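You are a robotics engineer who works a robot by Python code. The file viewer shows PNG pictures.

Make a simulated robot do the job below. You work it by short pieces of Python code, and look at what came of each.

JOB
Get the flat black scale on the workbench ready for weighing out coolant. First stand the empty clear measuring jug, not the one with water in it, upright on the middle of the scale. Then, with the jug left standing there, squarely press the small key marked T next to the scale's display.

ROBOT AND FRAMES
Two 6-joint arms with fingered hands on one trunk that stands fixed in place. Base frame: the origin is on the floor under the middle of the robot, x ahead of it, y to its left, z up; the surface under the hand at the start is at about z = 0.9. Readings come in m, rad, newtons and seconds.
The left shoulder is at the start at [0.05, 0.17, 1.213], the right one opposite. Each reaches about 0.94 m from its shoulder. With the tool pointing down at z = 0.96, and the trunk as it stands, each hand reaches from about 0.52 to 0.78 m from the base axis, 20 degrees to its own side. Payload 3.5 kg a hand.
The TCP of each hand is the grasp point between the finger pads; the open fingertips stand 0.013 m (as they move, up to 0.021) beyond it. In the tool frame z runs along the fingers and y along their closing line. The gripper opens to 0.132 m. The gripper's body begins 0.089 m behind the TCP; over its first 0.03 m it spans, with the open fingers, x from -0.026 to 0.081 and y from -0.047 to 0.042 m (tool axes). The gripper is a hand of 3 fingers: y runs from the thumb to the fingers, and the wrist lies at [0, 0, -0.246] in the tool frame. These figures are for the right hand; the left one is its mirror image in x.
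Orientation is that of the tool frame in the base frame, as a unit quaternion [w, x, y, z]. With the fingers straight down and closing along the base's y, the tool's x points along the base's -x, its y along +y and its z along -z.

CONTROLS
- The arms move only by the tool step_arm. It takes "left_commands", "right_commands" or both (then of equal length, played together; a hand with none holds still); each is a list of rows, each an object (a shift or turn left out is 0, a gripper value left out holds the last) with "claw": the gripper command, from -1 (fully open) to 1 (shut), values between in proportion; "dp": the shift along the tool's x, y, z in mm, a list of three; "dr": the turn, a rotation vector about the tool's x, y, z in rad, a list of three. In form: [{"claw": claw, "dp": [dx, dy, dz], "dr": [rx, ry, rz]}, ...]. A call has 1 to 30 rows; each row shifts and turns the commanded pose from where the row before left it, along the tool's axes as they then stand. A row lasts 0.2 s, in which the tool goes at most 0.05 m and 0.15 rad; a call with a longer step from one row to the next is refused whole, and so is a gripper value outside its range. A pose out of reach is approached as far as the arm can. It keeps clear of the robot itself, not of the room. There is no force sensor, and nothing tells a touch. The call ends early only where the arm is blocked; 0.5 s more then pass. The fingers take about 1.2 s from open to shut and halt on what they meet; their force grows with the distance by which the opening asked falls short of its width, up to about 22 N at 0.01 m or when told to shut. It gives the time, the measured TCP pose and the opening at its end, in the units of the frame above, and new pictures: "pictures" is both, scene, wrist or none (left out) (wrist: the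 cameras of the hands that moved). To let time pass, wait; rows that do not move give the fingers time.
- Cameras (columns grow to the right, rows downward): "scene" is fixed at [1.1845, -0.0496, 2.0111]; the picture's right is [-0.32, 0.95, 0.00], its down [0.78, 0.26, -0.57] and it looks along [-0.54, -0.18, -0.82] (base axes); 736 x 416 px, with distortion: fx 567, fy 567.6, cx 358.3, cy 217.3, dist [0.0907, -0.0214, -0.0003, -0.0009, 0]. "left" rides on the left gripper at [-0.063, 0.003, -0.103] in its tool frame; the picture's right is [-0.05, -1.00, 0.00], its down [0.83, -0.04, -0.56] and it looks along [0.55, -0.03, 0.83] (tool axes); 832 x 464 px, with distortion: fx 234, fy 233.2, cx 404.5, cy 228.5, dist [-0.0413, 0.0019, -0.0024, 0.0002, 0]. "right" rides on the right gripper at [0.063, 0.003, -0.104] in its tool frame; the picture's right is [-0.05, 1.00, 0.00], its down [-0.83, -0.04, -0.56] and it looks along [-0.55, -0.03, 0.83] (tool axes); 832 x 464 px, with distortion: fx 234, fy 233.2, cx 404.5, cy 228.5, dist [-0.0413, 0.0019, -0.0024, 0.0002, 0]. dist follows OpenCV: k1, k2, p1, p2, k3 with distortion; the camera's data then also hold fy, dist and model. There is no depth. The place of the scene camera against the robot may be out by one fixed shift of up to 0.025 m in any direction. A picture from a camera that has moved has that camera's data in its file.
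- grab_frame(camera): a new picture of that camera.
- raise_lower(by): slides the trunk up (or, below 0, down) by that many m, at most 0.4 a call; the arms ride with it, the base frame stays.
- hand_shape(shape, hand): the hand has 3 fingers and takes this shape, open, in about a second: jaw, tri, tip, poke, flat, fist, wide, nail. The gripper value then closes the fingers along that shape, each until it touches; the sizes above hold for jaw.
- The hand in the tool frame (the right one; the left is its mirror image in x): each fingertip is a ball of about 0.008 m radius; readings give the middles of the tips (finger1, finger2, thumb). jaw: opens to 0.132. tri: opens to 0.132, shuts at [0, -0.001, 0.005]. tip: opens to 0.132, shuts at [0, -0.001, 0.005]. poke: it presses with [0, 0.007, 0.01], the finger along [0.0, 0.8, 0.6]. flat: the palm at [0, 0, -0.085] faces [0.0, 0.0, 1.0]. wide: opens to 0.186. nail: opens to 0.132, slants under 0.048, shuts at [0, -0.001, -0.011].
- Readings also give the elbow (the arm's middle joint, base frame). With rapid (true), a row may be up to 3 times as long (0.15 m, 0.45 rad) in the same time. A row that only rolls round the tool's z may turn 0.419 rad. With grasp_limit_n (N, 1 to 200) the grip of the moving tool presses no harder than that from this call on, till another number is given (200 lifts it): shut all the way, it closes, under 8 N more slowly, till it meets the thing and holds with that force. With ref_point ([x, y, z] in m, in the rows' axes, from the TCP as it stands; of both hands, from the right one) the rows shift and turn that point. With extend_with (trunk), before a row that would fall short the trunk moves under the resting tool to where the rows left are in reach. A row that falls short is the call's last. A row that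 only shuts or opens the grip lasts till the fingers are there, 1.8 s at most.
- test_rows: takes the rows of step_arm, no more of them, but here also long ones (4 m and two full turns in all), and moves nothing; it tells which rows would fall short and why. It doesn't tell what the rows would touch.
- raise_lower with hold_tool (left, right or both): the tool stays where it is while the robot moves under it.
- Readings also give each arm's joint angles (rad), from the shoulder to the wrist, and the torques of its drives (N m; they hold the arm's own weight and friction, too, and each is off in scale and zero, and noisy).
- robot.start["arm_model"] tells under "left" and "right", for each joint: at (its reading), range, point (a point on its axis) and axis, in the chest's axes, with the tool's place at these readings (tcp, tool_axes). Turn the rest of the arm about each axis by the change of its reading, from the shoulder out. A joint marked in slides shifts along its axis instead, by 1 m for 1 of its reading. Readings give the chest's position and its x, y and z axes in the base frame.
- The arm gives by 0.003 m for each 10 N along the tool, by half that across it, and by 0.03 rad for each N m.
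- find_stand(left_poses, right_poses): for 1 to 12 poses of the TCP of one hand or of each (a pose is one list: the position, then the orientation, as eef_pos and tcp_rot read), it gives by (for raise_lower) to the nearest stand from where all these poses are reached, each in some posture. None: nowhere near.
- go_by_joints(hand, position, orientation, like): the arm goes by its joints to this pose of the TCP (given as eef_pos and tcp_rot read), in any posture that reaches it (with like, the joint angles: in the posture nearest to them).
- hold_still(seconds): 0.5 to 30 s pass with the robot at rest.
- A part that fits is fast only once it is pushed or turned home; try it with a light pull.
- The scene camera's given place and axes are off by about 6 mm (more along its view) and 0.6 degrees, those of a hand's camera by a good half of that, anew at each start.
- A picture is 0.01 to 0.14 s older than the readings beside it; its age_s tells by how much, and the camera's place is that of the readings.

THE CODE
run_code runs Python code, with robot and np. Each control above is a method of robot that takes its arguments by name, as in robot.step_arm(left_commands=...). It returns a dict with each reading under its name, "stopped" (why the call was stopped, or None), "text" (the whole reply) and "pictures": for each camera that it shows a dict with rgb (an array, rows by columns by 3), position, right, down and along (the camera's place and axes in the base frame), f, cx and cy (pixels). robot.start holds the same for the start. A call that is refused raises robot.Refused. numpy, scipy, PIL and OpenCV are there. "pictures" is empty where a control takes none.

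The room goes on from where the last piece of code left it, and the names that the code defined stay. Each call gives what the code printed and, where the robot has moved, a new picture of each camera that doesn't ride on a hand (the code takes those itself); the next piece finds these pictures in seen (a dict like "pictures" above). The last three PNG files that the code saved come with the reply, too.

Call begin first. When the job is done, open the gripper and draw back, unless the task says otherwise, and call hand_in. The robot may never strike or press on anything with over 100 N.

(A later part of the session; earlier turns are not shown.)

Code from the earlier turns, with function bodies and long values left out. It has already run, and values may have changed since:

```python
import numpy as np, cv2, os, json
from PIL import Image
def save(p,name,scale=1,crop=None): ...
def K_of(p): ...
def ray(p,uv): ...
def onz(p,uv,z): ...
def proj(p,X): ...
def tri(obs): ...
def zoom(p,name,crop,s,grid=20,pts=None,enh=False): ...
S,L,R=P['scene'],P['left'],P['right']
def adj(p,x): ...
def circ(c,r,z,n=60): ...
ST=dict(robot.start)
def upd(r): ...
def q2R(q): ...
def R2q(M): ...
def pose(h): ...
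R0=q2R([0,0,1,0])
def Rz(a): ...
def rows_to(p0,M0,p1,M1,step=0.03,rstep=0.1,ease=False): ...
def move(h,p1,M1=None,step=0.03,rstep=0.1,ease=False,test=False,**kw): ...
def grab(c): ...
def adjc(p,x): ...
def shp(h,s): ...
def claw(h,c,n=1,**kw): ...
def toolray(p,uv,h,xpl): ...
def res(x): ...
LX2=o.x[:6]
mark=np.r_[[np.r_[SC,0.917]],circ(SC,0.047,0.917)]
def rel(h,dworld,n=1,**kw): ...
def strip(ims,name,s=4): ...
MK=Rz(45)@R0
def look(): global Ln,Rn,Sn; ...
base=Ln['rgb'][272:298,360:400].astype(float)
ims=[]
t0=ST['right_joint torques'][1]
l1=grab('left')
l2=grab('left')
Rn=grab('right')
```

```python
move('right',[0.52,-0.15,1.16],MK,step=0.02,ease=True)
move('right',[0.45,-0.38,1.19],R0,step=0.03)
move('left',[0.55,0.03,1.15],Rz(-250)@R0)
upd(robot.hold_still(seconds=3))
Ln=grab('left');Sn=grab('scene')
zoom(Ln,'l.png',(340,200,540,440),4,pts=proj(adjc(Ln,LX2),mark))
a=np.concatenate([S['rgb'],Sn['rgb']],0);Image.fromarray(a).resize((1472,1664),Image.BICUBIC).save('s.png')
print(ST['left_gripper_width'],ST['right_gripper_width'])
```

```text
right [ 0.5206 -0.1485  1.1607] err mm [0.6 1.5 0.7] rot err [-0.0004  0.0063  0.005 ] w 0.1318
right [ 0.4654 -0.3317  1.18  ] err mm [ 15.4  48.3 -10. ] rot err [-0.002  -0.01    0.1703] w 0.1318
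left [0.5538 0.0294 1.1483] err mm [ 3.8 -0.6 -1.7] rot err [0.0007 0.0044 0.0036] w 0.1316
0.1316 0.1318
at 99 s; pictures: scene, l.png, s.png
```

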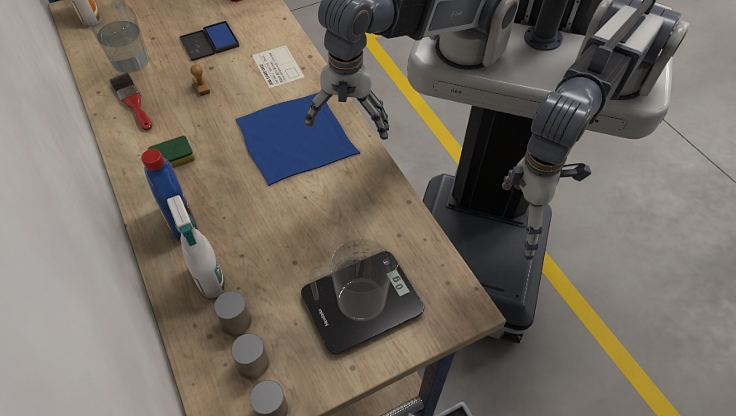

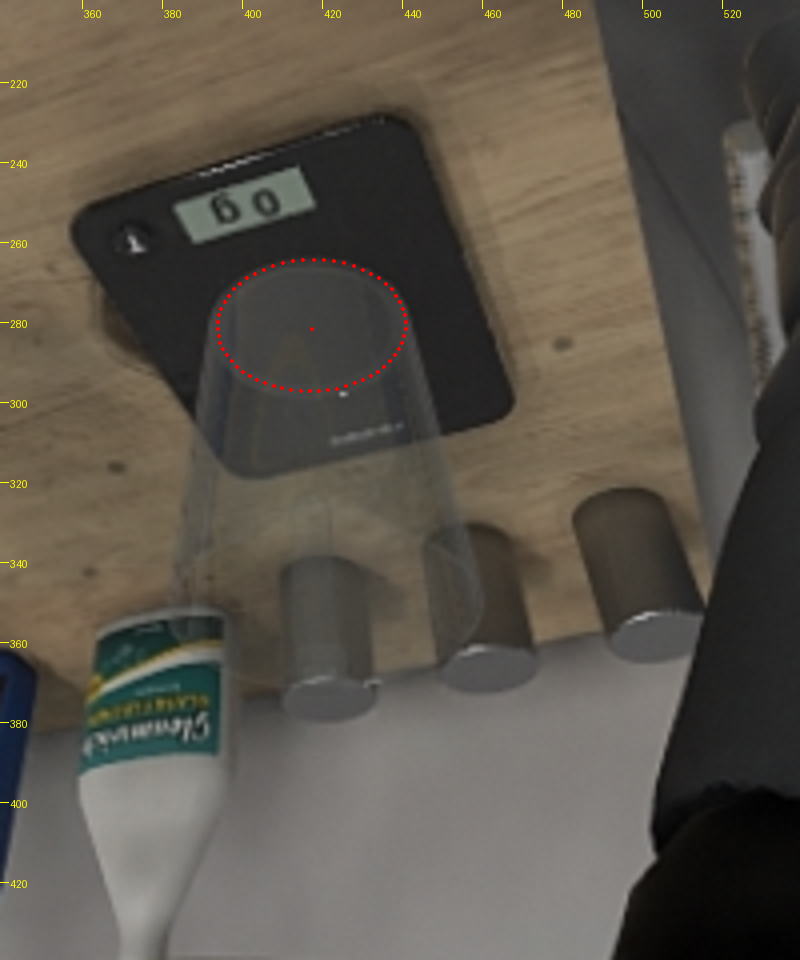

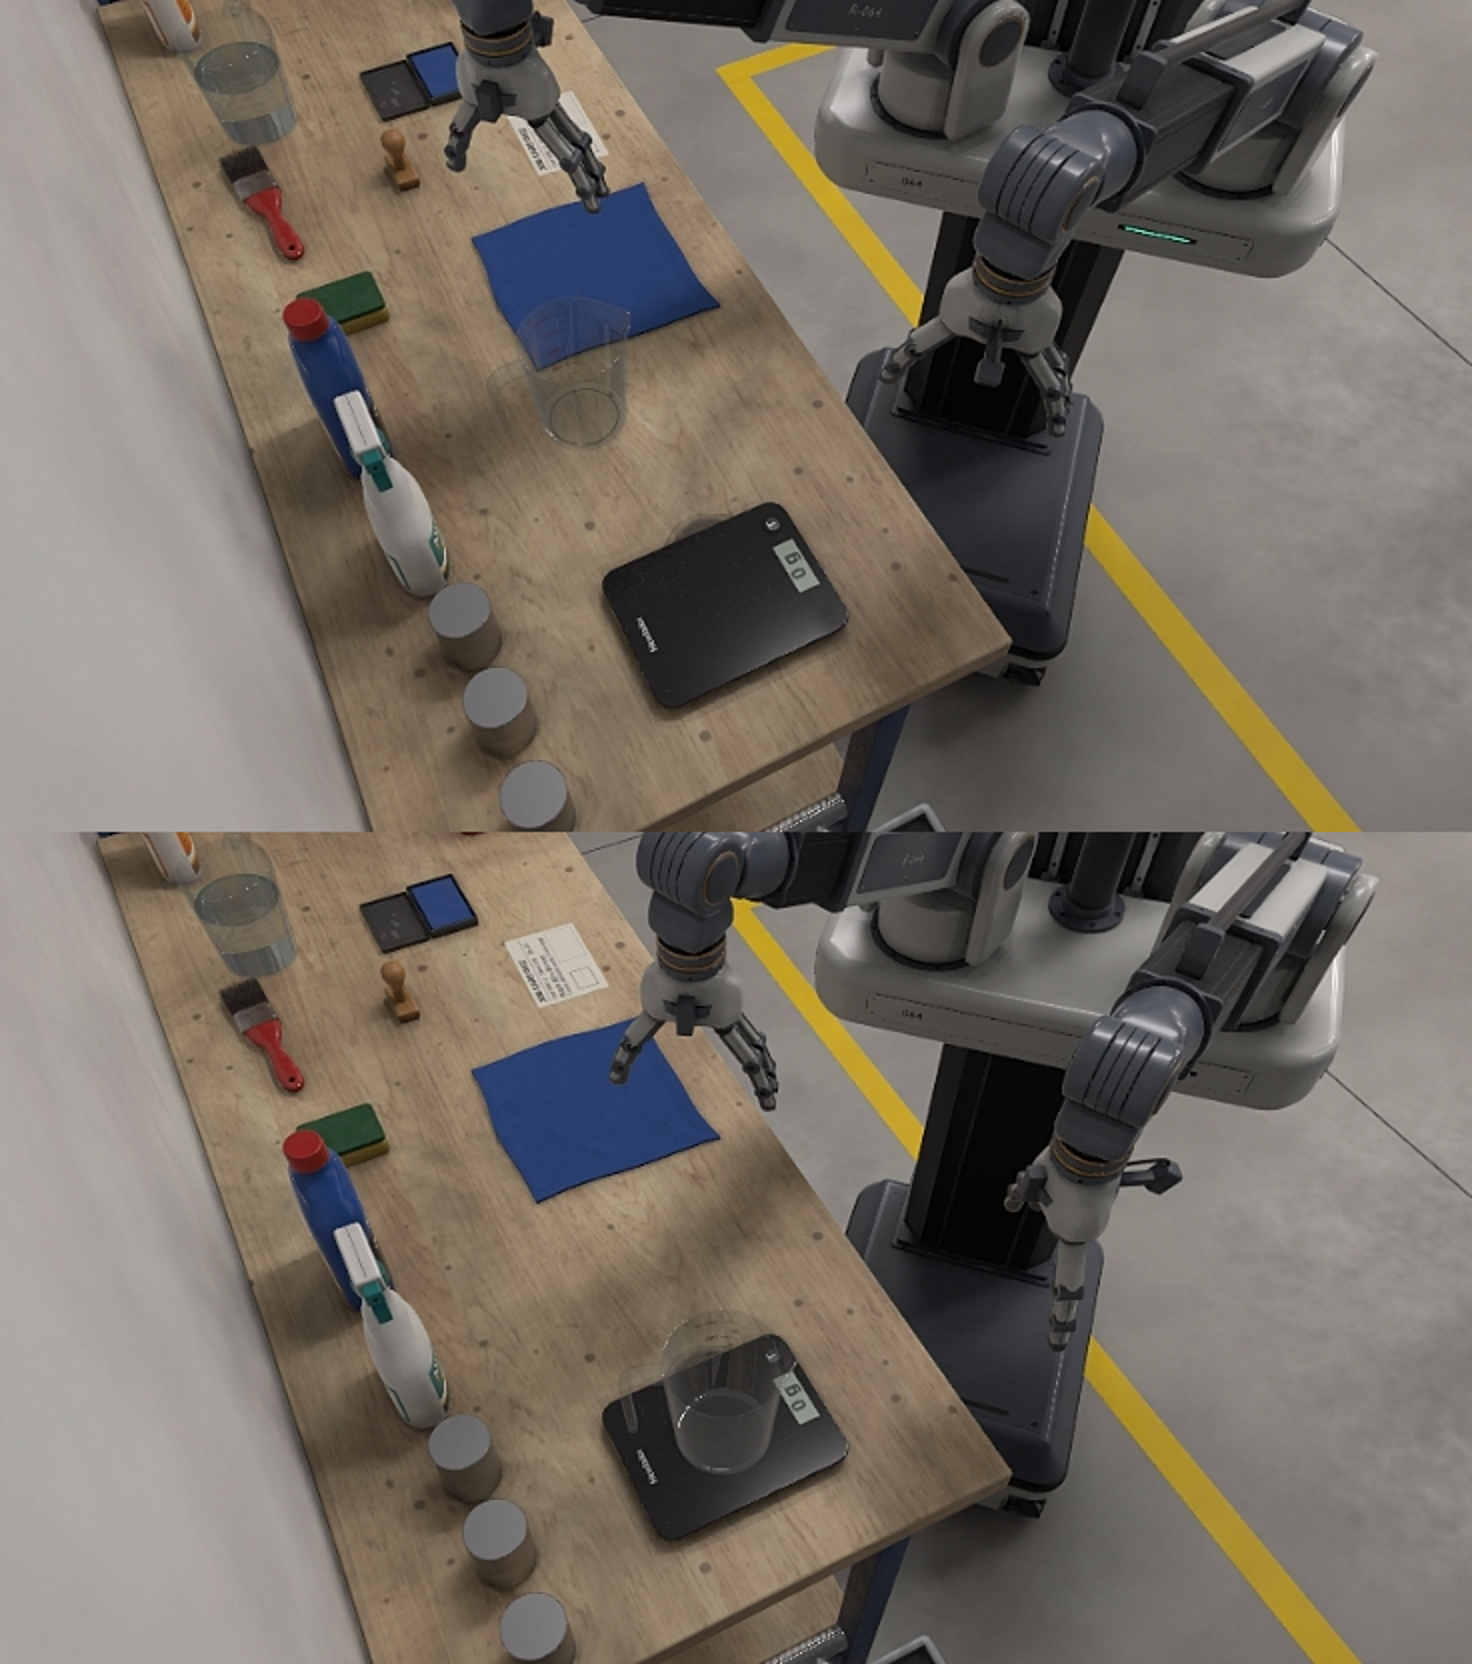

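Request:
hand_in()

```text
Handed in.
```

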